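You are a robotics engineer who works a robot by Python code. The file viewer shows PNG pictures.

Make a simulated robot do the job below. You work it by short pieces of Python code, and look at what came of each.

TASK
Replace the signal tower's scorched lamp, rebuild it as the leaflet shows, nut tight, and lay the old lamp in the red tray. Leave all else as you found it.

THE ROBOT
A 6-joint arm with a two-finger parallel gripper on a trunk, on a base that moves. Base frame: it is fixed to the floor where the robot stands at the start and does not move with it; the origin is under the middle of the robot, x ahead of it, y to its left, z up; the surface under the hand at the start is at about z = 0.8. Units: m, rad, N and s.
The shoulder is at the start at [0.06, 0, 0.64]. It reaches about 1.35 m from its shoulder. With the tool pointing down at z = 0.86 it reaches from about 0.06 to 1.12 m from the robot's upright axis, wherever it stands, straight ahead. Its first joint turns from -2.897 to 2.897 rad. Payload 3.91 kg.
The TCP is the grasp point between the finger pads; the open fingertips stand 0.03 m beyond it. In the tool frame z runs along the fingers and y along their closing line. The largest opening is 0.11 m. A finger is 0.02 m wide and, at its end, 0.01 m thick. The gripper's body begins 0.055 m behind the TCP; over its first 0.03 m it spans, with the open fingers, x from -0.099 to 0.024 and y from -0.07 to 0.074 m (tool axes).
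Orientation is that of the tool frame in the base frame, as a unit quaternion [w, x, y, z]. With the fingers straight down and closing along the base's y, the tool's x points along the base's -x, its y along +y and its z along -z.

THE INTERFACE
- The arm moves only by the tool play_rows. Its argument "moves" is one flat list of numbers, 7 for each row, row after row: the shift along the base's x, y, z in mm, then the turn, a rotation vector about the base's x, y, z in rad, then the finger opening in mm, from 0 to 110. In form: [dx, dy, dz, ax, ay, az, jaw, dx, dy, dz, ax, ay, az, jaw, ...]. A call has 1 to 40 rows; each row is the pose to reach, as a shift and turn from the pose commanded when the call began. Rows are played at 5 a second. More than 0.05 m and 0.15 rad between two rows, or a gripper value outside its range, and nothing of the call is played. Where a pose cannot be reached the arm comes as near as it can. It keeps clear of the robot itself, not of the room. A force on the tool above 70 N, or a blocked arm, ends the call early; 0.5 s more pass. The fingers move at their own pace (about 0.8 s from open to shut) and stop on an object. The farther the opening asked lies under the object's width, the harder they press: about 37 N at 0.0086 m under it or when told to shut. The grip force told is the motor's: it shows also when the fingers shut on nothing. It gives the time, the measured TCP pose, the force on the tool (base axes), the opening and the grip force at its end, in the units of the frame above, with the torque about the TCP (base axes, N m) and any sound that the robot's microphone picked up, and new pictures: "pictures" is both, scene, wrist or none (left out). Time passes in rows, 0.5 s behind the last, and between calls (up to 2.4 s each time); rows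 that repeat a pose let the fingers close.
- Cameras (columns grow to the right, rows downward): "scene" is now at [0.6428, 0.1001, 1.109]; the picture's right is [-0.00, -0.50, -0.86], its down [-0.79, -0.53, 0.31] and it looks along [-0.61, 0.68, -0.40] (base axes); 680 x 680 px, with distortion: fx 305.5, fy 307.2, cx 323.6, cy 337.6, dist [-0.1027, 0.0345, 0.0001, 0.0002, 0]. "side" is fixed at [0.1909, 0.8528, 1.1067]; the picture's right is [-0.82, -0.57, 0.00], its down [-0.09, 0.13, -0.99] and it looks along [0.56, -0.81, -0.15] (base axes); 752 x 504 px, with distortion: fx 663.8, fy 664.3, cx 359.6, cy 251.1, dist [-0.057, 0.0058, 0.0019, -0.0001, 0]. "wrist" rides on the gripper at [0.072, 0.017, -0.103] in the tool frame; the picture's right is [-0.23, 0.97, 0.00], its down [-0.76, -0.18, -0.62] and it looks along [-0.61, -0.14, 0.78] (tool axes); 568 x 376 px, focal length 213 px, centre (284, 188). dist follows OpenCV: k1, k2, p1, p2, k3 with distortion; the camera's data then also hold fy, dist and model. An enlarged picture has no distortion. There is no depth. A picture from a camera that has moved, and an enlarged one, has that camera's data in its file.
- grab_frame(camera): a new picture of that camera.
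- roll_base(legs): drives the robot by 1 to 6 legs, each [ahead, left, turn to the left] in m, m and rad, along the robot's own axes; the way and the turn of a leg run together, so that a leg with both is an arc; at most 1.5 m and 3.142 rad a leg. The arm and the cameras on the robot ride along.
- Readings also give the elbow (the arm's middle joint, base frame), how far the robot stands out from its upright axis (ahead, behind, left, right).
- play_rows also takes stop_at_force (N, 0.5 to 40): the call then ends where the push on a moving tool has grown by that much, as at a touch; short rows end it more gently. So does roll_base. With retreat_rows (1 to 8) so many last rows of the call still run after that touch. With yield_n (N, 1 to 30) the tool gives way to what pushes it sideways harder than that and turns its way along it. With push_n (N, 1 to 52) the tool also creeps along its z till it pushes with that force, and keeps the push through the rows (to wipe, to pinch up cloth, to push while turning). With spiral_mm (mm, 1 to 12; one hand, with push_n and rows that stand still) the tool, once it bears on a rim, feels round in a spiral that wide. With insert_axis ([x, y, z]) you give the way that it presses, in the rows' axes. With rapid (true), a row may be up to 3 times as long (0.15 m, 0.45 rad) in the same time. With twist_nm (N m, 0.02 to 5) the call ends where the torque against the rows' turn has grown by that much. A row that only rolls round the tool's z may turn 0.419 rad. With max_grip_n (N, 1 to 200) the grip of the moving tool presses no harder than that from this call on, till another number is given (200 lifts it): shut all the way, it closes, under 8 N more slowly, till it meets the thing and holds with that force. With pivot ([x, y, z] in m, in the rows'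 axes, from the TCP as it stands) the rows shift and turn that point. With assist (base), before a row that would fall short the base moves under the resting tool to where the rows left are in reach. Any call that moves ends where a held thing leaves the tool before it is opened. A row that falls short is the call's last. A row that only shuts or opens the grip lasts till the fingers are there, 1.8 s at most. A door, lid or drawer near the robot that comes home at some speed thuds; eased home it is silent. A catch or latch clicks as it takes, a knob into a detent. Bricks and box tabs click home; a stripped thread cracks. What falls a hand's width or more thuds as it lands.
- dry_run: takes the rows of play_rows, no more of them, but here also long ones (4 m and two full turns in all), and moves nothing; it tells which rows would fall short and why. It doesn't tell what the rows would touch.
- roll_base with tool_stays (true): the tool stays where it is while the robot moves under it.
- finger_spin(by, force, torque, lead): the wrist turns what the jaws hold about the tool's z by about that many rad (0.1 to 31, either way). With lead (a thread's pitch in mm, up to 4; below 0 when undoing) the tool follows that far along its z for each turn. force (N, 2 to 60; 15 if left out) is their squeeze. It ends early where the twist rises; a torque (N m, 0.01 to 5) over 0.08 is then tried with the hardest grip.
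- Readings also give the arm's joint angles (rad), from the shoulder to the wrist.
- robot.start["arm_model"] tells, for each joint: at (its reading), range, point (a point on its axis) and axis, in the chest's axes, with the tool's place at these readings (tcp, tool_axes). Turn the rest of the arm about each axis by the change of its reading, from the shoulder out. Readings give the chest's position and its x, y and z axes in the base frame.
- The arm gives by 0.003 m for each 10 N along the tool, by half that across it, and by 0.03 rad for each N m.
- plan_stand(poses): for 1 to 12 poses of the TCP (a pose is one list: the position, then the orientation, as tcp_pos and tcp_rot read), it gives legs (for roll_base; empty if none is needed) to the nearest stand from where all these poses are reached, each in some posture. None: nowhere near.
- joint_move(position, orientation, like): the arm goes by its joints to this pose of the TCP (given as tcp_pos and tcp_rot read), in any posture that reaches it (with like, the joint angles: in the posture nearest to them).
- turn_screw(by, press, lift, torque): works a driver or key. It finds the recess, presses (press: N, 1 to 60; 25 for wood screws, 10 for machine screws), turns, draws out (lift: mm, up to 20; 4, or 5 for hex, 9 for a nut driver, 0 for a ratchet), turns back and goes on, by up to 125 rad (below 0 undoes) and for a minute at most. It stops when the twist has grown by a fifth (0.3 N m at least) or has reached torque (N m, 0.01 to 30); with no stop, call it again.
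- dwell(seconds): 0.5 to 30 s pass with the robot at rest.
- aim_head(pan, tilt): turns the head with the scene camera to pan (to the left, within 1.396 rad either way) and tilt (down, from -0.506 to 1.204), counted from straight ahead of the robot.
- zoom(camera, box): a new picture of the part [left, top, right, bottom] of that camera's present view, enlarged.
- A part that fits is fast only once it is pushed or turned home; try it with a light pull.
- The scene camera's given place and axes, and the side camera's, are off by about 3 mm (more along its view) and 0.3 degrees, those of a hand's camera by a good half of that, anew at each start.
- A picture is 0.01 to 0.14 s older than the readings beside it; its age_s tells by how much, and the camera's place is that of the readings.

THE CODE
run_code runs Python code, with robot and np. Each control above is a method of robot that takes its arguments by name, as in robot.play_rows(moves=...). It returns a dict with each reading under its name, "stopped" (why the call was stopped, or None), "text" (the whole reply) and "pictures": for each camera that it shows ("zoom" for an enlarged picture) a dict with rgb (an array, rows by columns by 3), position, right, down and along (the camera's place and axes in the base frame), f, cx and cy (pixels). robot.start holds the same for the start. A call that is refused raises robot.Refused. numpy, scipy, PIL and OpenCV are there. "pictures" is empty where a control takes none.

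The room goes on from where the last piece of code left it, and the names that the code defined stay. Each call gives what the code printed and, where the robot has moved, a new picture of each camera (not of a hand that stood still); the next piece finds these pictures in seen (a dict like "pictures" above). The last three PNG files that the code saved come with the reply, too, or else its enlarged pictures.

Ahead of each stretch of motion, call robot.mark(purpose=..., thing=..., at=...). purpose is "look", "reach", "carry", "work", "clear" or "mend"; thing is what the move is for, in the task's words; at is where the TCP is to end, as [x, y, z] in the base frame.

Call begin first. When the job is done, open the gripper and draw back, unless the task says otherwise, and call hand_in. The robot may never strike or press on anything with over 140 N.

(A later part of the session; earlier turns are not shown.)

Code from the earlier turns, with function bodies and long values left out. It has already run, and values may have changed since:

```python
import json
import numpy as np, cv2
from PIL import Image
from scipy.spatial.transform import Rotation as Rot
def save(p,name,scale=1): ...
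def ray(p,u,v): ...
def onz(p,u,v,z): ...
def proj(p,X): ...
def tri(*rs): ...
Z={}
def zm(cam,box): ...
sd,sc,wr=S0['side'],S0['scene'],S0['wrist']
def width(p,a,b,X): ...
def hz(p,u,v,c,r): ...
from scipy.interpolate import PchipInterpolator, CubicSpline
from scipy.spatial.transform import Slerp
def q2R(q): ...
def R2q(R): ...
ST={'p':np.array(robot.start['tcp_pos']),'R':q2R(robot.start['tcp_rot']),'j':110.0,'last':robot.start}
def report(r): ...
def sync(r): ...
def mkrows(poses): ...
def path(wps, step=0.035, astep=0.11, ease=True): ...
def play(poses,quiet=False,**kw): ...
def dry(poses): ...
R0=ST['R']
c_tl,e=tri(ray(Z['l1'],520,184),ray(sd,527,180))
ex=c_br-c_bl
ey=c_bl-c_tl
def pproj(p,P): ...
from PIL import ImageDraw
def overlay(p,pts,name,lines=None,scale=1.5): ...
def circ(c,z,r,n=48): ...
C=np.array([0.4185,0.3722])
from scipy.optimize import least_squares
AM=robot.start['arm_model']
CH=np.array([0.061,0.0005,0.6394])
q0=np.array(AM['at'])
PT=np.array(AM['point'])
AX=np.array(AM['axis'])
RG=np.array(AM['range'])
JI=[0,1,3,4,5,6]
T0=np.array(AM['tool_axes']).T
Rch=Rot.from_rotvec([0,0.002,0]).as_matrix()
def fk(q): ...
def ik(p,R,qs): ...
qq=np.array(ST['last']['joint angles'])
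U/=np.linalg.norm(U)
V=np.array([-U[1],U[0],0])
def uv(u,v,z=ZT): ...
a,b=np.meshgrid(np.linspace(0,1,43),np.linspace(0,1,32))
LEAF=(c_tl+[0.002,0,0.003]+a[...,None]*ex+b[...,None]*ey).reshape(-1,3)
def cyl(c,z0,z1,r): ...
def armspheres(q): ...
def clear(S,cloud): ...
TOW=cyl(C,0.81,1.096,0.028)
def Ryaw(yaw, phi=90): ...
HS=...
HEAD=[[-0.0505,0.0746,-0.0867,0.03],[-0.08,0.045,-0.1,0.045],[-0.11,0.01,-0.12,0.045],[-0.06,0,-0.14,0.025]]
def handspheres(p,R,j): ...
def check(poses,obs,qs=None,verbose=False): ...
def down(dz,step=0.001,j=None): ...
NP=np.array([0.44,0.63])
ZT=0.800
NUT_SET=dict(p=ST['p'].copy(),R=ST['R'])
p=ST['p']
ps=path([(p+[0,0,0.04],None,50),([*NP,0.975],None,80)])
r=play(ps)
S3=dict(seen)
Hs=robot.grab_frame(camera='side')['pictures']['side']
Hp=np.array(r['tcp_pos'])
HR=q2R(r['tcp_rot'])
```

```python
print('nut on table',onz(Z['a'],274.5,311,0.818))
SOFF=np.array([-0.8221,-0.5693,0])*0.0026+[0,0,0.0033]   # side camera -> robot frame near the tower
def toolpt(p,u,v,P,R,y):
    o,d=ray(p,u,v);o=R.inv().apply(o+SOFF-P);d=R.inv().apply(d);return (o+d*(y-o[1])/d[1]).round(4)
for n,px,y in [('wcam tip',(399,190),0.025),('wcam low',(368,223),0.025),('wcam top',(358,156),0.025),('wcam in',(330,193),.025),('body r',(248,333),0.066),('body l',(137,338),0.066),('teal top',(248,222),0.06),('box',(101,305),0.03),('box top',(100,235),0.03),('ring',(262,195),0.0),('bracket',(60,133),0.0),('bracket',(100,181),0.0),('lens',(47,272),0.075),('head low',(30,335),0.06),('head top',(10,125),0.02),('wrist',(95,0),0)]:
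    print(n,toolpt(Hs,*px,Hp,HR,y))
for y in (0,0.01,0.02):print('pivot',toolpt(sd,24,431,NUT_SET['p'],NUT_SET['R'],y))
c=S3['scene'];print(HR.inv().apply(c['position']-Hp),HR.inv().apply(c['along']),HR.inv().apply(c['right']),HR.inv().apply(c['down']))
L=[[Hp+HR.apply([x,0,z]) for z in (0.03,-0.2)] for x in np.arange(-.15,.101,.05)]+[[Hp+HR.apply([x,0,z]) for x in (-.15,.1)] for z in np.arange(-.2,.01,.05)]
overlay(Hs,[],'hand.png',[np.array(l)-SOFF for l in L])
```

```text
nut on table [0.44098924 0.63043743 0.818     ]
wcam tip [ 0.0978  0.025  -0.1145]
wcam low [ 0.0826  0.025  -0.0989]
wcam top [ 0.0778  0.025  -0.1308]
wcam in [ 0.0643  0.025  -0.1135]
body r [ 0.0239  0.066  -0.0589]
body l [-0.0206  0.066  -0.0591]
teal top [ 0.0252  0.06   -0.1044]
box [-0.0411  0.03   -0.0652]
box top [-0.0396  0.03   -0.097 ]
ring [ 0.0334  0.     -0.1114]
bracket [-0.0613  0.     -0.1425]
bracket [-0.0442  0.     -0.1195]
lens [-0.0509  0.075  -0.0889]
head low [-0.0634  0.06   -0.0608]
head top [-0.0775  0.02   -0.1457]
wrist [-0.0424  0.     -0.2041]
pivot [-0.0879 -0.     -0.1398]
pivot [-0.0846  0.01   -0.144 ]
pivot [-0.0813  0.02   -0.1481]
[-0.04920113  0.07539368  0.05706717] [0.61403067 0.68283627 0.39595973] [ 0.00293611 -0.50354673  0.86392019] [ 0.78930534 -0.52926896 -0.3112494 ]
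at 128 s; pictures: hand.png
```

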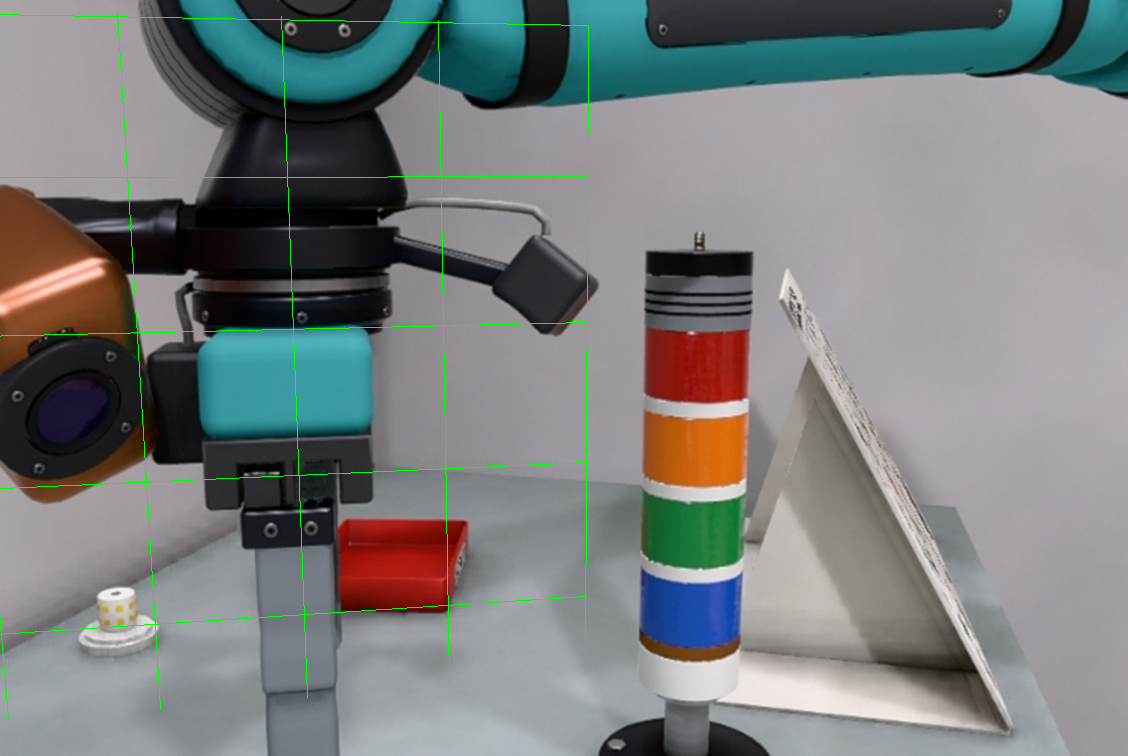

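```python
import os,glob
NUT_XY=np.array([0.4410,0.6304])
print(sorted(os.listdir('.')))
```

```text
['.link', '.mark', '.new', '.shown', 'hand.png', 'leaf_L.png', 'leaf_R.png', 'leaf_all.png', 'now.json', 'oa.png', 'ob.png', 'pics', 'printed.txt']
at 128 s; pictures: none, as the robot has not moved
```

```python
print([f for f in sorted(os.listdir('pics')) if 'zoom' not in f])
```

```text
['000_scene.json', '000_scene.png', '000_side.json', '000_side.png', '000_wrist.json', '000_wrist.png', '001_scene.json', '001_scene.png', '001_side.json', '001_side.png', '001_wrist.json', '001_wrist.png', '017_scene.json', '017_scene.png', '017_side.json', '017_side.png', '017_wrist.json', '017_wrist.png', '037_scene.json', '037_scene.png', '037_side.json', '037_side.png', '037_wrist.json', '037_wrist.png', '041_scene.json', '041_scene.png', '041_side.json', '041_side.png', '041_wrist.json', '041_wrist.png', '046_scene.json', '046_scene.png', '046_side.json', '046_side.png', '046_wrist.json', '046_wrist.png', '053_scene.json', '053_scene.png', '053_side.json', '053_side.png', '053_wrist.json', '053_wrist.png', '057_scene.json', '057_scene.png', '057_side.json', '057_side.png', '057_wrist.json', '057_wrist.png', '062_scene.json', '062_scene.png', '062_side.json', '062_side.png', '062_wrist.json', '062_wrist.png', '065_side.json', '065_side.png', '067_scene.json', '067_scene.png', '067_side.json', '067_side.png', '067_wrist.json', '067_wrist.png']
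at 128 s; pictures: none, as the robot has not moved
```

```python
views=[('001',[0.5923,0.0255,1.0223],[0,0,1,0]),('037',[0.4201,0.3719,1.1295],[-0.002,0,1,0.001]),('046',[0.419,0.373,1.1288],[0.001,1,0.008,-0.002]),
('053',[0.4176,0.3716,1.1309],[-0.001,0.996,0.094,0]),('062',[0.4398,0.6302,0.8323],[-0.003,-0.385,0.923,-0.001]),('067',[0.4417,0.6293,0.9756],[-0.001,-0.384,0.923,0])]
g=np.stack(np.meshgrid(np.arange(-.15,-.02,.003),np.arange(-.06,.11,.003),np.arange(-.17,-.03,.003),indexing='ij'),-1).reshape(-1,3)
keep=np.ones(len(g),bool);crops=[]
for n,P,q in views:
    im=np.array(Image.open(f'pics/{n}_side.png').convert('RGB'));hsv=cv2.cvtColor(im,cv2.COLOR_RGB2HSV)
    bg=(hsv[...,1]<45)&(hsv[...,2]>85);bg=cv2.erode(bg.astype(np.uint8),np.ones((5,5)))>0
    px=proj(sd,np.array(P)+q2R(q).apply(g)-SOFF).round().astype(int)
    ins=(px[:,0]>=0)&(px[:,0]<752)&(px[:,1]>=0)&(px[:,1]<504)
    k=np.ones(len(g),bool);k[ins]=~bg[px[ins,1],px[ins,0]];keep&=k
G=g[keep];print(len(G))
for z in np.arange(-.16,-.04,.012):
    m=np.abs(G[:,2]-z)<0.002
    if m.any():
        s=''
        for y in np.arange(-.045,.1,.015):
            mm=m&(np.abs(G[:,1]-y)<.002); s+=' %6.3f'%G[mm,0].min() if mm.any() else '    -  '
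        print('%.3f'%z,s)
print('y     ',' '.join('%6.3f'%y for y in np.arange(-.045,.1,.015)))
a=np.array(Image.open('pics/001_side.png'))[80:190,350:540];b=np.array(Image.open('pics/053_side.png'))[0:110,440:630];c=np.array(Image.open('pics/046_side.png'))[0:110,440:630];d=np.array(Image.open('pics/037_side.png'))[0:110,320:510]
save(np.vstack([np.hstack([a,d]),np.hstack([c,b])]),'heads.png',3.5)
```

```text
38866
-0.160  -0.024 -0.021 -0.021    -      -      -      -      -      -      -  
-0.148  -0.150 -0.150 -0.135 -0.120 -0.108 -0.093    -      -      -      -  
-0.136  -0.150 -0.150 -0.147 -0.138 -0.129 -0.120 -0.108 -0.096 -0.087 -0.075
-0.124  -0.150 -0.150 -0.144 -0.135 -0.126 -0.117 -0.108 -0.096 -0.087 -0.078
-0.112  -0.150 -0.150 -0.141 -0.132 -0.123 -0.111 -0.102 -0.093 -0.084 -0.075
-0.100  -0.150 -0.144 -0.135 -0.129 -0.117 -0.108 -0.099 -0.090 -0.078 -0.069
-0.088  -0.150 -0.138 -0.129 -0.120 -0.114 -0.099 -0.096 -0.087 -0.078 -0.069
-0.076  -0.084 -0.132 -0.102 -0.099 -0.096 -0.093 -0.087 -0.078 -0.072 -0.063
-0.064  -0.069 -0.066 -0.063 -0.057 -0.048 -0.078 -0.075 -0.069 -0.060    -  
-0.052  -0.057 -0.051 -0.036 -0.030 -0.027 -0.027    -      -      -      -  
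y      -0.045 -0.030 -0.015  0.000  0.015  0.030  0.045  0.060  0.075  0.090
at 128 s; pictures: heads.png
```

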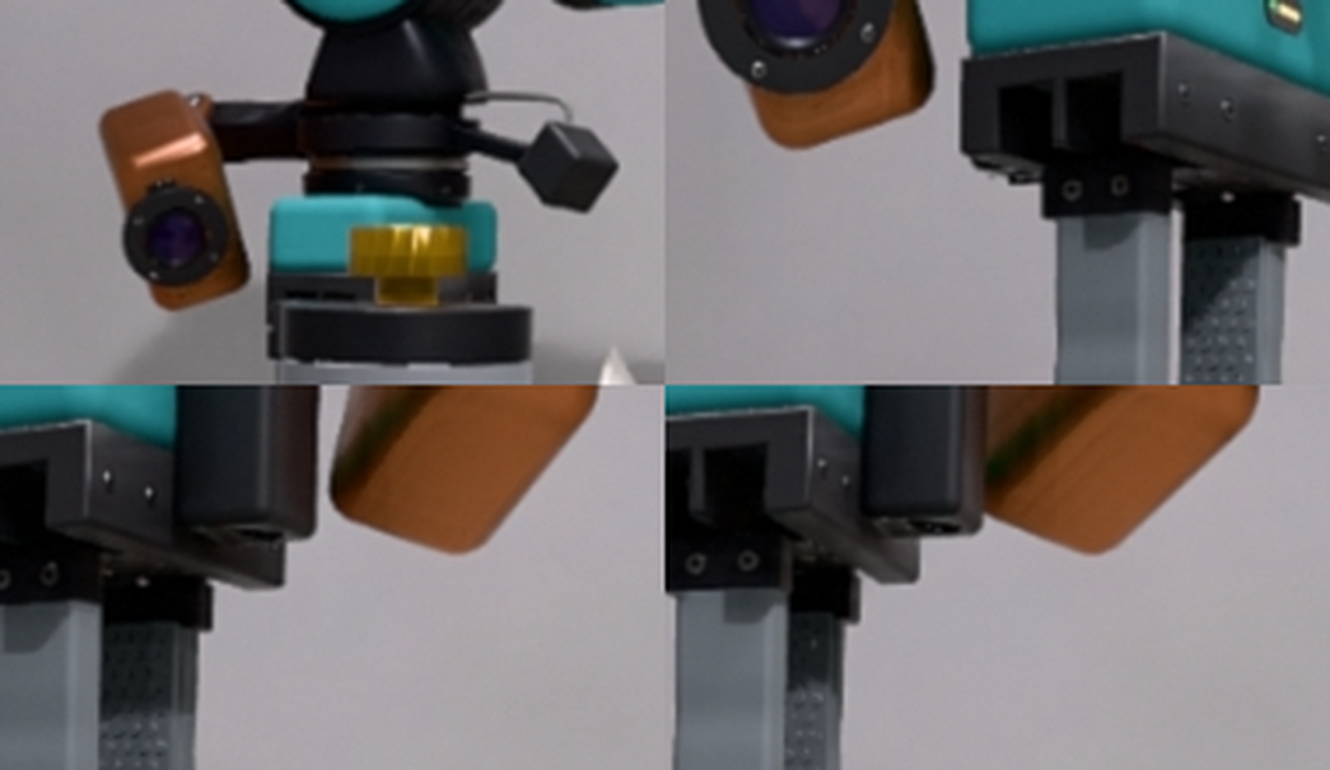

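```python
al=np.array([0.614,0.683,0.396]);ri=np.array([0.003,-0.5035,0.864]);dn=np.array([0.789,-0.529,-0.311]);LN=np.array([-0.0505,0.0746,-0.0867])
def boxpts(c,ax,h,n=7):
    t=np.linspace(-1,1,n);g=np.stack(np.meshgrid(t,t,t,indexing='ij'),-1).reshape(-1,3);g=g[np.abs(g).max(1)==1]
    return np.array(c)+(g*np.array(h))@np.array(ax)
I3=np.eye(3)
HP=np.vstack([boxpts(LN-al*0.034,[al,ri,dn],[0.026,0.034,0.024],9),boxpts(LN-al*0.004,[al,ri,dn],[0.005,0.02,0.02],4),
 boxpts([-0.065,0,-0.133],I3,[0.037,0.015,0.015]),boxpts([0,0,-0.083],I3,[0.025,0.072,0.025],13),boxpts([-0.033,0,-0.081],I3,[0.01,0.03,0.018]),
 boxpts([0.081,0.019,-0.1145],[[.61,.14,-.78],[-.23,.97,0],[.76,.18,.62]],[0.013,0.016,0.013],4),boxpts([0,0,-0.135],I3,[0.036,0.036,0.03])])
def fingpts(j): return np.vstack([boxpts([0,s*(j/2000+0.005),0.015],I3,[0.01,0.005,0.015],4) for s in(1,-1)]+[boxpts([0,s*(j/2000+0.008),-0.028],I3,[0.012,0.008,0.028],5) for s in(1,-1)])
def cyld(P,c,z0,z1,r):
    dr=np.linalg.norm(P[:,:2]-np.array(c[:2]),axis=1)-r;dz=np.maximum(z0-P[:,2],P[:,2]-z1)
    return np.where((dr<0)&(dz<0),np.maximum(dr,dz),np.hypot(np.maximum(dr,0),np.maximum(dz,0)))
from scipy.spatial import cKDTree
LT=cKDTree(LEAF)
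def clearances(p,R,j,q,obs):
    A=armspheres(q);H=p+R.apply(HP);F=p+R.apply(fingpts(j));o={}
    o['arm-leaf']=clear(A,LEAF);o['hand-leaf']=LT.query(np.vstack([H,F]))[0].min()
    o['hand-table']=H[:,2].min()-ZT;o['fing-table']=F[:,2].min()-ZT;o['wall']=1.013-(np.vstack([H,F])@U).max()
    for n,c in obs.items():
        o['arm-'+n]=(cyld(A[:,:3],*c)-A[:,3]).min();o['hand-'+n]=cyld(H,*c).min();o['fing-'+n]=cyld(F,*c).min()
    return o
def check(poses,obs,qs=None,thr=0.05):
    q=np.array(ST['last']['joint angles']) if qs is None else qs;res={};emax=0;Q=[]
    for i,(p,R,j) in enumerate(poses):
        q,e=ik(p,R,q);emax=max(emax,e);Q.append(q)
        for k,d in clearances(p,R,j,q,obs).items():
            if k not in res or d<res[k][0]:res[k]=(round(float(d),3),i)
    Q=np.array(Q)
    print('rows',len(poses),'ikerr %.4f'%emax,{k:v for k,v in res.items() if v[0]<thr},'qend',Q[-1].round(2),'min|q5| %.2f'%np.abs(Q[:,5]).min(),'max dq %.2f'%(np.abs(np.diff(Q,axis=0)).max() if len(Q)>1 else 0))
    return Q[-1]
def gp(xy,z,yaw,phi,d=0.018):
    R=Ryaw(yaw,phi);return np.array([xy[0],xy[1],z])-R.apply([0,0,d]),R
ROD=(C,0.87,1.108,0.003);SP=np.array([0.8525,0.4525])
qs=np.array([-.6,0.2,0,1.6,0,0.5,0])
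for phi in (35,40,45,50):
    for yaw in (-20,19,45,60,70):
        p,R=gp(SP,0.827,yaw,phi);print('spare',phi,yaw,end=' ');check([(p,R,45)],{'rod':ROD},qs)
for phi in (35,40,45,50):
    for yaw in (-15,0):
        print('tower',phi,yaw,end=' ');check([(*gp(C,z,yaw,phi),30) for z in np.linspace(0.905,1.14,8)],{'rod':ROD},np.array([-1,-.2,0,1.9,1,1,0]))
Z['tip']=zm('side',[435,140,500,184])
```

```text
spare 35 -20 rows 1 ikerr 0.0000 {'arm-leaf': (-0.006, 0), 'hand-table': (0.02, 0), 'fing-table': (0.012, 0), 'wall': (0.026, 0), 'arm-rod': (0.008, 0)} qend [-0.69  0.44  0.    1.59 -1.13  0.89  1.7 ] min|q5| 0.89 max dq 0.00
spare 35 19 rows 1 ikerr 0.0000 {'arm-leaf': (-0.005, 0), 'hand-table': (0.02, 0), 'fing-table': (0.012, 0), 'wall': (0.043, 0)} qend [-0.56  0.33  0.    1.76 -1.07  0.22  1.19] min|q5| 0.22 max dq 0.00
spare 35 45 rows 1 ikerr 0.0000 {'arm-leaf': (0.001, 0), 'hand-table': (0.02, 0), 'fing-table': (0.012, 0), 'wall': (0.031, 0)} qend [-0.45  0.34  0.    1.75  1.16  0.3  -1.34] min|q5| 0.30 max dq 0.00
spare 35 60 rows 1 ikerr 0.0000 {'arm-leaf': (0.002, 0), 'hand-table': (0.02, 0), 'fing-table': (0.012, 0), 'wall': (0.026, 0)} qend [-0.4   0.37  0.    1.7   1.2   0.56 -1.55] min|q5| 0.56 max dq 0.00
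spare 35 70 rows 1 ikerr 0.0000 {'arm-leaf': (-0.0, 0), 'hand-table': (0.02, 0), 'fing-table': (0.012, 0), 'wall': (0.024, 0)} qend [-0.37  0.41  0.    1.65  1.17  0.74 -1.64] min|q5| 0.74 max dq 0.00
spare 40 -20 rows 1 ikerr 0.0000 {'arm-leaf': (-0.003, 0), 'hand-table': (0.034, 0), 'fing-table': (0.012, 0), 'wall': (0.023, 0), 'arm-rod': (0.014, 0)} qend [-0.68  0.44  0.    1.56 -1.    0.89  1.59] min|q5| 0.89 max dq 0.00
spare 40 19 rows 1 ikerr 0.0000 {'arm-leaf': (0.003, 0), 'hand-table': (0.034, 0), 'fing-table': (0.012, 0), 'wall': (0.043, 0)} qend [-0.56  0.34  0.    1.72 -0.66  0.29  0.79] min|q5| 0.29 max dq 0.00
spare 40 45 rows 1 ikerr 0.0000 {'arm-leaf': (0.007, 0), 'hand-table': (0.034, 0), 'fing-table': (0.012, 0), 'wall': (0.031, 0)} qend [-0.46  0.34  0.    1.71  0.81  0.35 -1.  ] min|q5| 0.35 max dq 0.00
spare 40 60 rows 1 ikerr 0.0000 {'arm-leaf': (0.007, 0), 'hand-table': (0.034, 0), 'fing-table': (0.012, 0), 'wall': (0.026, 0)} qend [-0.41  0.38  0.    1.66  0.99  0.58 -1.36] min|q5| 0.58 max dq 0.00
spare 40 70 rows 1 ikerr 0.0000 {'arm-leaf': (0.004, 0), 'hand-table': (0.034, 0), 'fing-table': (0.012, 0), 'wall': (0.024, 0)} qend [-0.38  0.41  0.    1.61  1.01  0.74 -1.49] min|q5| 0.74 max dq 0.00
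spare 45 -20 rows 1 ikerr 0.0000 {'arm-leaf': (-0.001, 0), 'hand-table': (0.047, 0), 'fing-table': (0.011, 0), 'wall': (0.016, 0), 'arm-rod': (0.022, 0)} qend [-0.67  0.45  0.    1.52 -0.87  0.9   1.48] min|q5| 0.90 max dq 0.00
spare 45 19 rows 1 ikerr 0.0000 {'arm-leaf': (0.011, 0), 'hand-table': (0.047, 0), 'fing-table': (0.011, 0), 'wall': (0.043, 0)} qend [-0.56  0.35  0.    1.67 -0.44  0.38  0.57] min|q5| 0.38 max dq 0.00
spare 45 45 rows 1 ikerr 0.0000 {'arm-leaf': (0.014, 0), 'hand-table': (0.047, 0), 'fing-table': (0.011, 0), 'wall': (0.031, 0)} qend [-0.46  0.35  0.    1.67  0.57  0.43 -0.76] min|q5| 0.43 max dq 0.00
spare 45 60 rows 1 ikerr 0.0000 {'arm-leaf': (0.013, 0), 'hand-table': (0.047, 0), 'fing-table': (0.011, 0), 'wall': (0.026, 0)} qend [-0.42  0.38  0.    1.62  0.8   0.62 -1.18] min|q5| 0.62 max dq 0.00
spare 45 70 rows 1 ikerr 0.0000 {'arm-leaf': (0.006, 0), 'hand-table': (0.047, 0), 'fing-table': (0.011, 0), 'wall': (0.024, 0)} qend [-0.39  0.41  0.    1.58  0.86  0.76 -1.35] min|q5| 0.76 max dq 0.00
spare 50 -20 rows 1 ikerr 0.0000 {'arm-leaf': (0.002, 0), 'fing-table': (0.011, 0), 'wall': (0.009, 0), 'arm-rod': (0.03, 0)} qend [-0.65  0.45  0.    1.49 -0.74  0.93  1.38] min|q5| 0.93 max dq 0.00
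spare 50 19 rows 1 ikerr 0.0000 {'arm-leaf': (0.017, 0), 'fing-table': (0.011, 0), 'wall': (0.036, 0)} qend [-0.55  0.36  0.    1.63 -0.31  0.49  0.44] min|q5| 0.49 max dq 0.00
spare 50 45 rows 1 ikerr 0.0000 {'arm-leaf': (0.017, 0), 'fing-table': (0.011, 0), 'wall': (0.031, 0)} qend [-0.47  0.37  0.    1.62  0.42  0.52 -0.61] min|q5| 0.52 max dq 0.00
spare 50 60 rows 1 ikerr 0.0000 {'arm-leaf': (0.014, 0), 'fing-table': (0.011, 0), 'wall': (0.026, 0)} qend [-0.43  0.4   0.    1.58  0.64  0.67 -1.03] min|q5| 0.67 max dq 0.00
spare 50 70 rows 1 ikerr 0.0000 {'arm-leaf': (0.009, 0), 'fing-table': (0.011, 0), 'wall': (0.022, 0)} qend [-0.4   0.42  0.    1.54  0.71  0.8  -1.23] min|q5| 0.80 max dq 0.00
tower 35 -15 rows 8 ikerr 0.0000 {'hand-rod': (0.029, 2), 'fing-rod': (0.012, 0)} qend [-1.16 -0.23  0.    1.81 -0.96  1.44  1.49] min|q5| 1.20 max dq 0.06
tower 35 0 rows 8 ikerr 0.0000 {'hand-leaf': (0.04, 2), 'hand-rod': (0.029, 2), 'fing-rod': (0.012, 0)} qend [-1.13 -0.31  0.    1.87 -0.91  1.21  1.3 ] min|q5| 0.97 max dq 0.07
tower 40 -15 rows 8 ikerr 0.0000 {'hand-rod': (0.022, 2), 'fing-rod': (0.012, 0)} qend [-1.13 -0.22  0.    1.78 -0.86  1.45  1.44] min|q5| 1.17 max dq 0.06
tower 40 0 rows 8 ikerr 0.0000 {'hand-leaf': (0.038, 2), 'hand-rod': (0.022, 2), 'fing-rod': (0.012, 0)} qend [-1.1  -0.3   0.    1.84 -0.81  1.24  1.23] min|q5| 0.96 max dq 0.07
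tower 45 -15 rows 8 ikerr 0.0000 {'hand-rod': (0.016, 2), 'fing-rod': (0.012, 0)} qend [-1.11 -0.22  0.    1.75 -0.77  1.46  1.4 ] min|q5| 1.15 max dq 0.07
tower 45 0 rows 8 ikerr 0.0000 {'hand-leaf': (0.036, 2), 'hand-rod': (0.016, 2), 'fing-rod': (0.012, 0)} qend [-1.07 -0.28  0.    1.8  -0.71  1.27  1.17] min|q5| 0.95 max dq 0.07
tower 50 -15 rows 8 ikerr 0.0000 {'hand-rod': (0.006, 0), 'fing-rod': (0.012, 0)} qend [-1.08 -0.21  0.    1.72 -0.68  1.47  1.35] min|q5| 1.14 max dq 0.07
tower 50 0 rows 8 ikerr 0.0000 {'hand-leaf': (0.035, 2), 'hand-rod': (0.006, 0), 'fing-rod': (0.012, 0)} qend [-1.04 -0.27  0.    1.76 -0.61  1.3   1.11] min|q5| 0.96 max dq 0.07
at 128 s; pictures: 068_zoom.png
```

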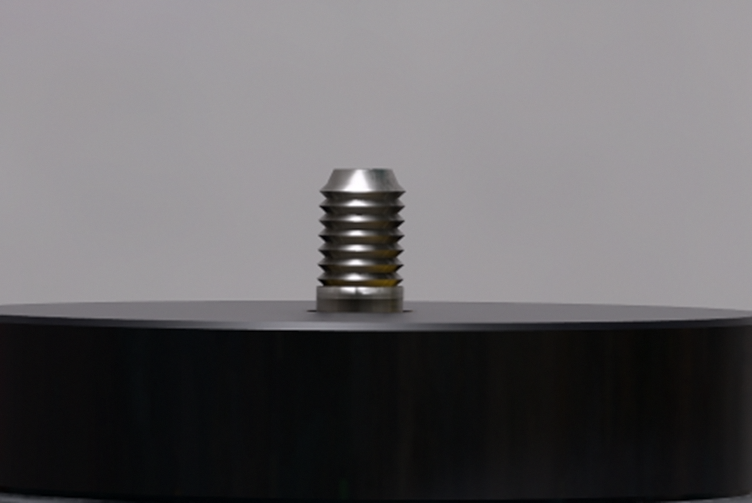

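```python
def setbase(x,y,h):
    global CH,Rch
    Rz=Rot.from_euler('z',h).as_matrix();CH=np.array([x,y,0])+Rz@np.array([0.0646,0.003,0.6394]);Rch=Rz@Rot.from_rotvec([0,0.002,0]).as_matrix()
TR=np.array([0.770,0.232])
def best(xy,z,phis,yaws,d=0.018,obs=None):
    out=[]
    for phi in phis:
        for yaw in yaws:
            p,R=gp(xy,z,yaw,phi,d);dd=p-CH;az=np.arctan2(dd[1],dd[0])-np.arctan2(Rch[1,0],Rch[0,0])
            q,e=ik(p,R,[-az,.3,0,1.6,0,.6,0])
            if e>1e-3: continue
            o=clearances(p,R,45,q,obs);out.append((round(min(o['arm-leaf'],o['arm-rod']),3),phi,yaw,round(o['wall'],3),round(q[5],2)))
    return sorted(out)[::-1][:2]
for vb in (0,0.2,0.35,0.45,0.55,0.65,0.75):
    b=uv(-0.01,vb);setbase(b[0],b[1],0.336)
    print(vb,'spare',best(SP,0.827,(40,),(-20,-10,0,19,45),obs={'rod':ROD}),'\n    tray',best(TR,0.83,(40,90),(-60,-30,0,30,60),obs={'rod':(C,.8,1.114,.028)}))
setbase(-0.0036,-0.0027,0.001)
print('orig tray',best(TR,0.83,(60,75,90),(-60,-30,0,30,60),obs={'rod':(C,.8,1.114,.028)}))
c2=json.load(open('pics/037_scene.json'));print(c2)
```

```text
0 spare [(np.float64(0.007), 40, 45, np.float64(0.031), np.float64(0.37)), (np.float64(0.003), 40, 0, np.float64(0.033), np.float64(0.55))] 
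    tray [(np.float64(0.037), 90, 60, np.float64(0.122), np.float64(1.23)), (np.float64(0.037), 90, 30, np.float64(0.107), np.float64(1.23))]
0.2 spare [(np.float64(0.006), 40, 45, np.float64(0.031), np.float64(0.56)), (np.float64(-0.003), 40, 19, np.float64(0.043), np.float64(0.21))] 
    tray [(np.float64(0.034), 90, 60, np.float64(0.122), np.float64(1.26)), (np.float64(0.034), 90, 30, np.float64(0.107), np.float64(1.26))]
0.35 spare [(np.float64(0.03), 40, -20, np.float64(0.023), np.float64(0.52)), (np.float64(0.014), 40, -10, np.float64(0.029), np.float64(0.37))] 
    tray [(np.float64(0.019), 90, 60, np.float64(0.122), np.float64(1.31)), (np.float64(0.019), 90, 30, np.float64(0.107), np.float64(1.31))]
0.45 spare [(np.float64(0.066), 40, -20, np.float64(0.023), np.float64(0.44)), (np.float64(0.048), 40, -10, np.float64(0.029), np.float64(0.31))] 
    tray [(np.float64(-0.022), 90, 60, np.float64(0.122), np.float64(1.36)), (np.float64(-0.022), 90, 30, np.float64(0.107), np.float64(1.36))]
0.55 spare [(np.float64(0.099), 40, -20, np.float64(0.023), np.float64(0.39)), (np.float64(0.079), 40, -10, np.float64(0.029), np.float64(0.29))] 
    tray [(np.float64(-0.015), 40, 0, np.float64(0.184), np.float64(0.42)), (np.float64(-0.015), 40, -60, np.float64(0.122), np.float64(0.77))]
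0.65 spare [(np.float64(0.127), 40, -20, np.float64(0.023), np.float64(0.37)), (np.float64(0.106), 40, -10, np.float64(0.029), np.float64(0.32))] 
    tray [(np.float64(0.009), 40, -60, np.float64(0.122), np.float64(0.73)), (np.float64(-0.028), 40, 30, np.float64(0.188), np.float64(1.01))]
0.75 spare [(np.float64(0.15), 40, -20, np.float64(0.023), np.float64(0.4)), (np.float64(0.128), 40, -10, np.float64(0.029), np.float64(0.39))] 
    tray [(np.float64(0.031), 40, -60, np.float64(0.122), np.float64(0.73)), (np.float64(-0.005), 40, 60, np.float64(0.177), np.float64(1.76))]
orig tray [(np.float64(0.038), 90, 60, np.float64(0.122), np.float64(1.23)), (np.float64(0.038), 90, 30, np.float64(0.107), np.float64(1.23))]
{'position': [0.4701, 0.4473, 1.2153], 'right': [-0.0025, -0.5011, -0.8654], 'down': [-0.7887, -0.531, 0.3097], 'along': [-0.6148, 0.6833, -0.3939], 'f': 305.5, 'cx': 323.6, 'cy': 337.6, 'fy': 307.2, 'dist': [-0.1027, 0.0345, 0.0001, 0.0002, 0], 'model': 'radial', 'age_s': 0.044}
at 128 s; pictures: none, as the robot has not moved
```

```python
def drawsph(p,S,name,rgb=None,scale=1.6):
    a=p['rgb'] if rgb is None else rgb
    im=Image.fromarray(a).resize((int(a.shape[1]*scale),int(a.shape[0]*scale)),Image.LANCZOS);d=ImageDraw.Draw(im)
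    for s in S:
        c=s[:3]-SOFF;v=c-p['position'];n=np.linalg.norm(v);v/=n
        if v@p['along']<0.6: continue
        e1=np.cross(v,[0,0,1]);e1/=np.linalg.norm(e1);e2=np.cross(v,e1);t=np.linspace(0,6.3,30)
        rr=s[3]/np.sqrt(1-(s[3]/n)**2)
        d.line([tuple(x) for x in proj(p,c+rr*(np.outer(np.cos(t),e1)+np.outer(np.sin(t),e2)))*scale],fill=(255,0,255))
    im.save(name)
q=np.array([-1.028,0.276,0,1.669,0.002,1.197,0.239]);print(fk(q)[0])
drawsph(sd,armspheres(q),'m1.png',np.array(Image.open('pics/062_side.png').convert('RGB')))
q=np.array(robot.start['joint angles']);print(fk(q)[0])
drawsph(sd,armspheres(q),'m2.png')
```

```text
[0.43661192 0.6277081  0.83608731]
[0.58967629 0.0256793  1.0242136 ]
at 128 s; pictures: m1.png, m2.png
```

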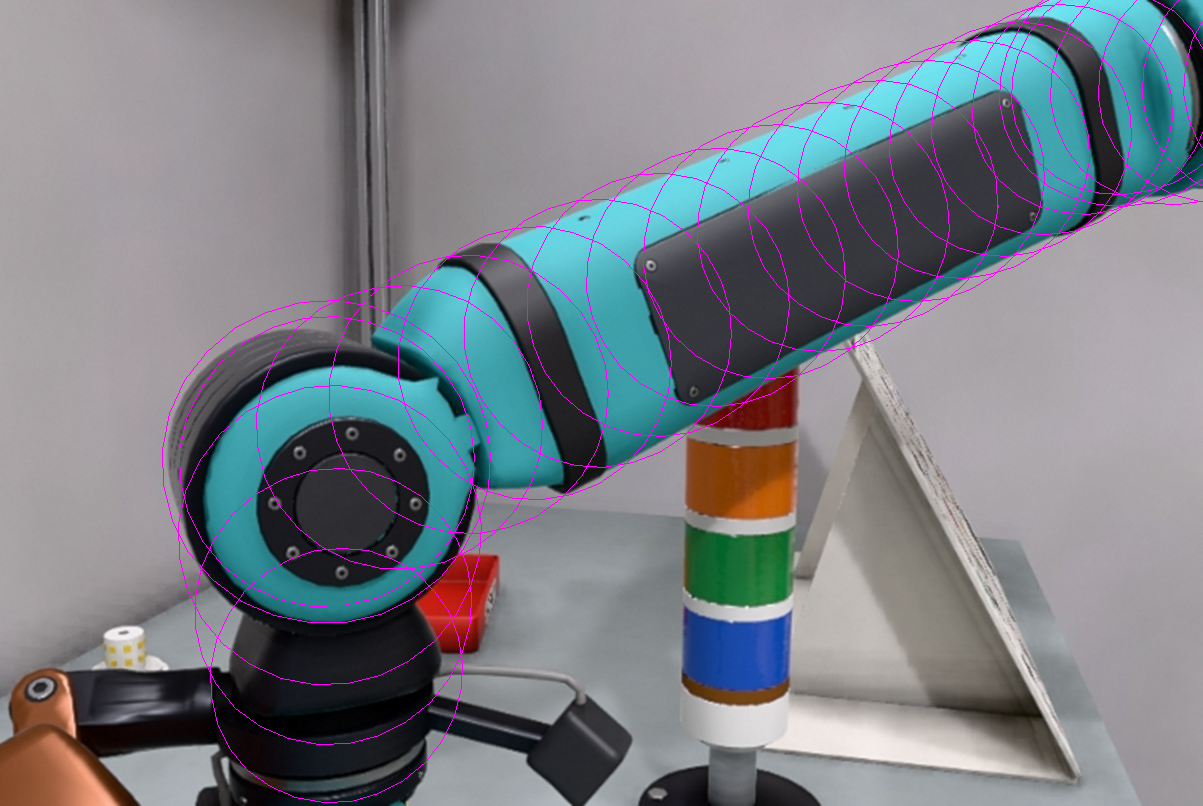

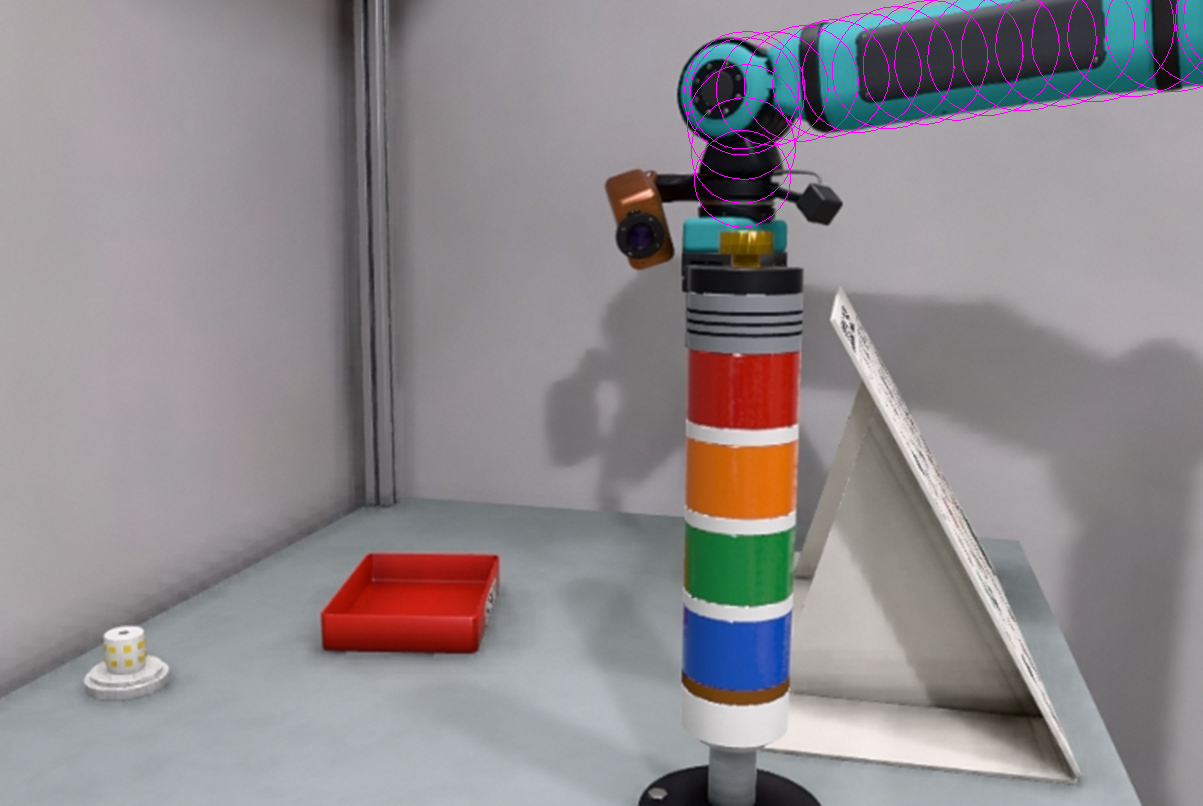

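```python
def path(wps,step=0.035,astep=0.11,ramp=2,start=None):
    p0,R_0,j0=start if start is not None else (ST['p'],ST['R'],ST['j'])
    P=[p0];Rs=[R_0];J=[j0]
    for p,R,j in wps:
        P.append(np.array(p,float));Rs.append(R if R is not None else Rs[-1]);J.append(j if j is not None else J[-1])
    P=np.array(P)
    seg=[max(np.linalg.norm(P[i+1]-P[i])/step,(Rs[i+1]*Rs[i].inv()).magnitude()/astep,1e-3) for i in range(len(P)-1)]
    s=np.r_[0,np.cumsum(seg)]
    rv=np.array([(R*R_0.inv()).as_rotvec() for R in Rs])
    f=PchipInterpolator(s,P); sl=Slerp(s,Rot.concatenate(Rs))
    ss=np.linspace(0,s[-1],800); pp=f(ss); rr=sl(ss)
    d=np.maximum(np.linalg.norm(np.diff(pp,axis=0),axis=1)/step,(rr[1:]*rr[:-1].inv()).magnitude()/astep)+1e-9
    c=np.r_[0,np.cumsum(d)]
    n=1
    while True:
        i=np.arange(n);w=np.minimum(1,np.minimum(i+1,n-i)/(ramp+1))
        if w.sum()>=c[-1]:break
        n+=1
    u=np.cumsum(w)/w.sum()*c[-1]
    sk=np.clip(np.interp(u,c,ss),0,s[-1])
    return [(f(x),sl(x),float(np.interp(x,s,J))) for x in sk]
YT=-10;PH=35
PA=uv(0.60,0.55)[:2];PB=uv(0.48,0.46)[:2];PO=uv(0.42,0.31)[:2];print(PA,PB,PO)
pg,Rg=gp(C,0.995,YT,PH)
hd=Rg.apply([0,0,1])
ps=path([([0.36,0.53,1.04],Ryaw(20,65),85),(pg-hd*0.085+[0,0.012,0],Ryaw(YT+3,PH+3),85),(pg-hd*0.045,Rg,85),(pg,Rg,80)])
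OBS={'tower':(C,0.8,1.096,0.028),'rod':ROD}
check(ps,OBS);dry(ps)
```

```text
[0.38489307 0.71718709] [0.30131458 0.59262933] [0.2941747  0.43123224]
rows 17 ikerr 0.0000 {'hand-tower': (0.014, 16), 'fing-tower': (0.012, 15), 'hand-rod': (0.035, 16), 'fing-rod': (0.037, 15)} qend [-1.15 -0.24  0.    2.09 -1.01  1.22  1.67] min|q5| 1.18 max dq 0.12
every row is in reach
at 128 s; pictures: scene, wrist, side
```

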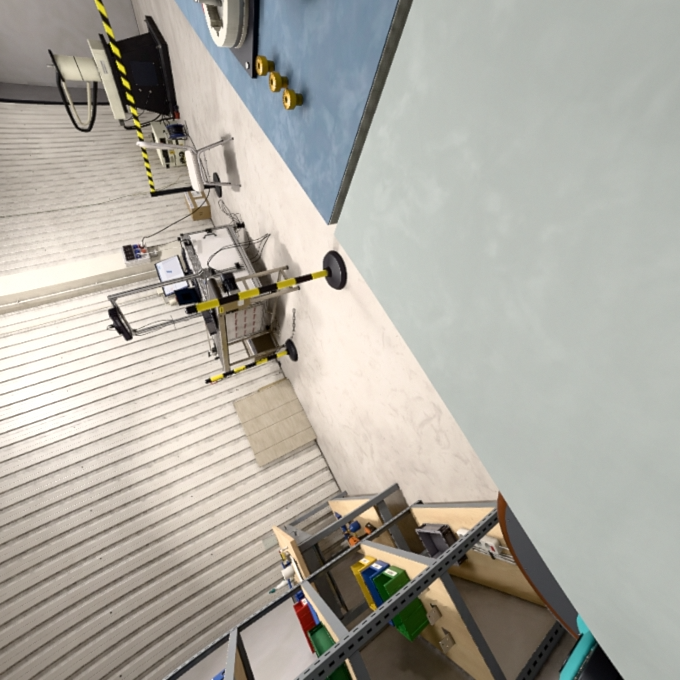

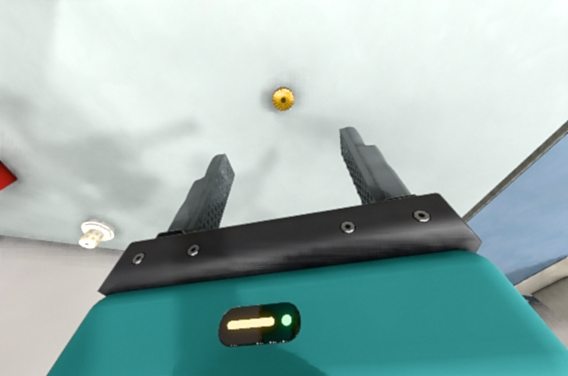

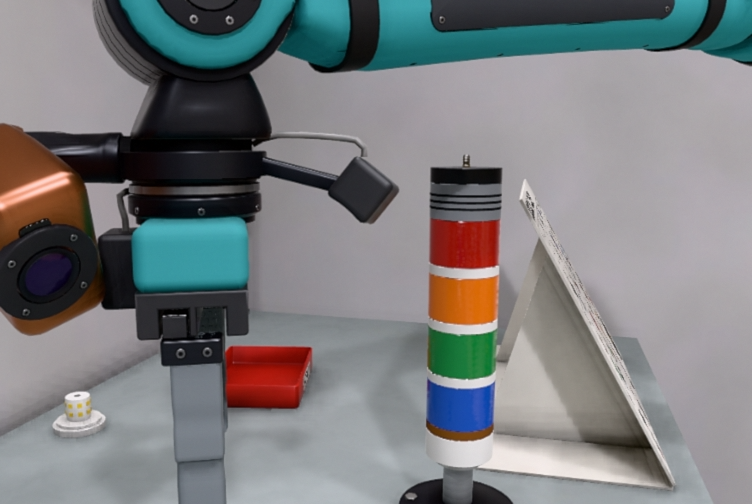

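```python
ps=path([([0.36,0.53,1.04],Ryaw(20,65),85),(pg-hd*0.085+[0,0.012,0],Ryaw(YT+3,PH+3),85),(pg-hd*0.03,Rg,85)])
check(ps,OBS)
robot.mark(purpose='reach',thing='orange lens with the parts above it',at=pg.tolist())
r=play(ps)
print('cmd',ST['p'],'err',np.array(r['tcp_pos'])-ST['p'],(q2R(r['tcp_rot'])*ST['R'].inv()).as_rotvec())
def fingerlines(r):
    Pm=np.array(r['tcp_pos']);Rm=q2R(r['tcp_rot']);w=r['gripper_width']/2
    return [Pm+Rm.apply([[.01,s*w,-.02],[.01,s*w,.03],[-.01,s*w,.03],[-.01,s*w,-.02],[-.01,s*w,.03],[-.01,s*(w+.01),.03],[.01,s*(w+.01),.03],[.01,s*w,.03]]) for s in (1,-1)]
LV=[0.8804,0.8882,0.9241,0.9323,0.9678,0.9758,1.0125,1.0202,1.0565,1.0841,1.0953]
Z['a']=zm('side',[380,150,650,400]);Z['b']=zm('wrist',[160,60,400,220])
L=fingerlines(r)+[circ(C,z,.028) for z in LV]
overlay(Z['a'],[],'oa.png',[l-SOFF for l in L]);overlay(Z['b'],[],'ob.png',L,2)
```

```text
rows 16 ikerr 0.0000 {'hand-tower': (0.038, 15), 'fing-tower': (0.015, 15), 'fing-rod': (0.04, 15)} qend [-1.21 -0.26  0.    2.07 -1.    1.28  1.66] min|q5| 1.18 max dq 0.12
t 131.5 stopped None tcp [0.3792, 0.377, 1.0231] rot [0.461, 0.076, 0.883, -0.04] F [0.4, 0.3, -0.1] T [-0.01, 0.0, -0.01] w 0.0853 gf 0.2 q [-1.21, -0.262, 0.0, 2.068, -0.998, 1.285, 1.662]
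  > joints allow a turn about the tool's z of: [1.222, -4.538]
cmd [0.37977805 0.37902772 1.02253167] err [-0.00057805 -0.00202772  0.00056833] [-0.00097941 -0.00229982  0.0025197 ]
at 131 s; pictures: scene, wrist, side, oa.png, ob.png
```

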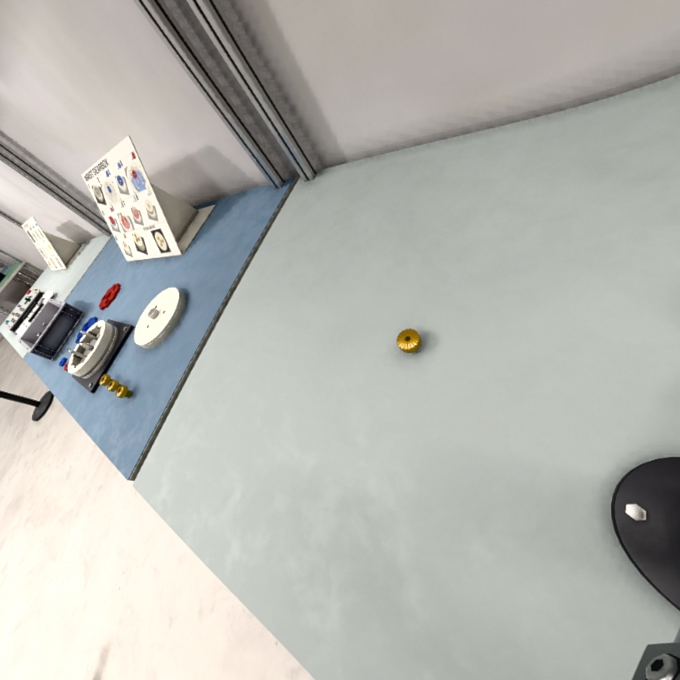

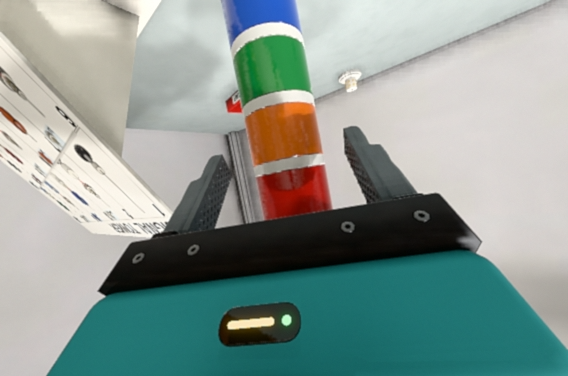

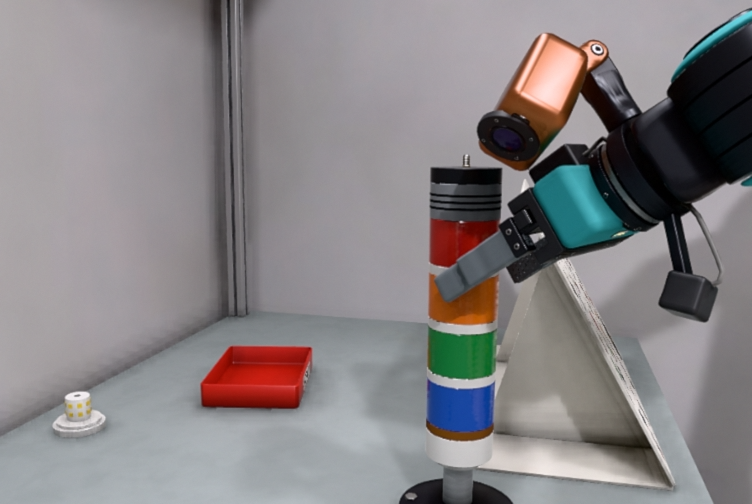

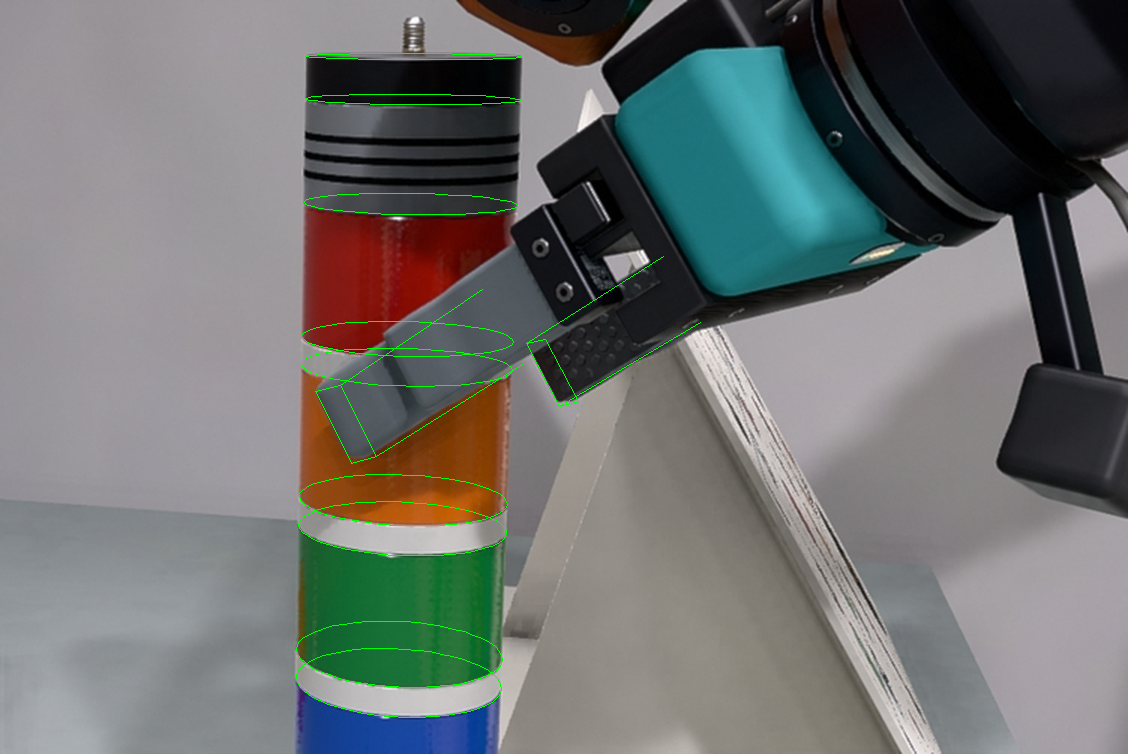

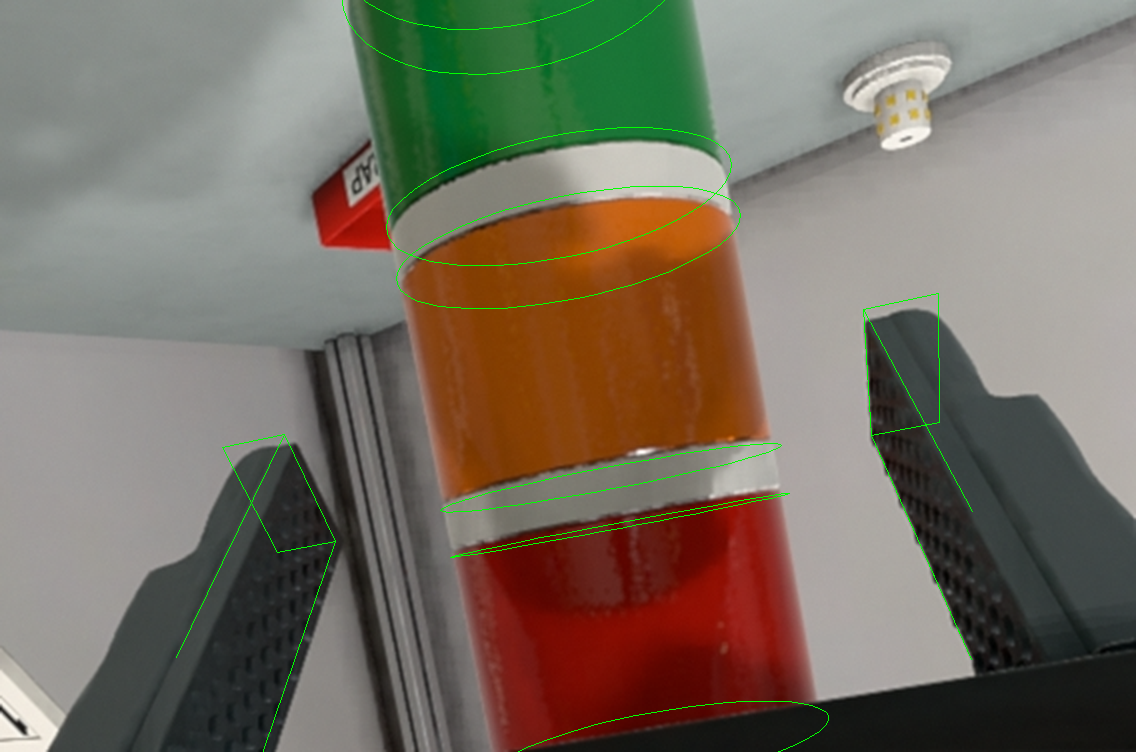

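```python
def meas(r=None):
    r=r or ST['last'];return np.array(r['tcp_pos']),q2R(r['tcp_rot'])
def err(p,R):
    pm,Rm=meas();print('err mm',((pm-p)*1000).round(1),'rot mrad',((Rm*R.inv()).as_rotvec()*1000).round(1))
sync(ST['last'])
r=play(path([(pg,Rg,72)],step=0.012));err(pg,Rg)
Z['a']=zm('side',[380,150,650,400]);Z['b']=zm('wrist',[160,60,400,220])
L=fingerlines(r)+[circ(C,z,.028) for z in LV]
overlay(Z['a'],[],'oa.png',[l-SOFF for l in L]);overlay(Z['b'],[],'ob.png',L,2)
```

```text
t 132.9 stopped None tcp [0.4052, 0.3745, 1.0047] rot [0.459, 0.08, 0.884, -0.044] F [0.6, 0.0, 0.5] T [0.0, -0.01, 0.01] w 0.0721 gf 0.0 q [-1.155, -0.241, 0.0, 2.084, -1.009, 1.229, 1.667]
  > joints allow a turn about the tool's z of: [1.222, -4.538]
err mm [ 1.2 -0.3 -0.6] rot mrad [-4.   2.5 -8.2]
at 133 s; pictures: scene, wrist, side, oa.png, ob.png
```

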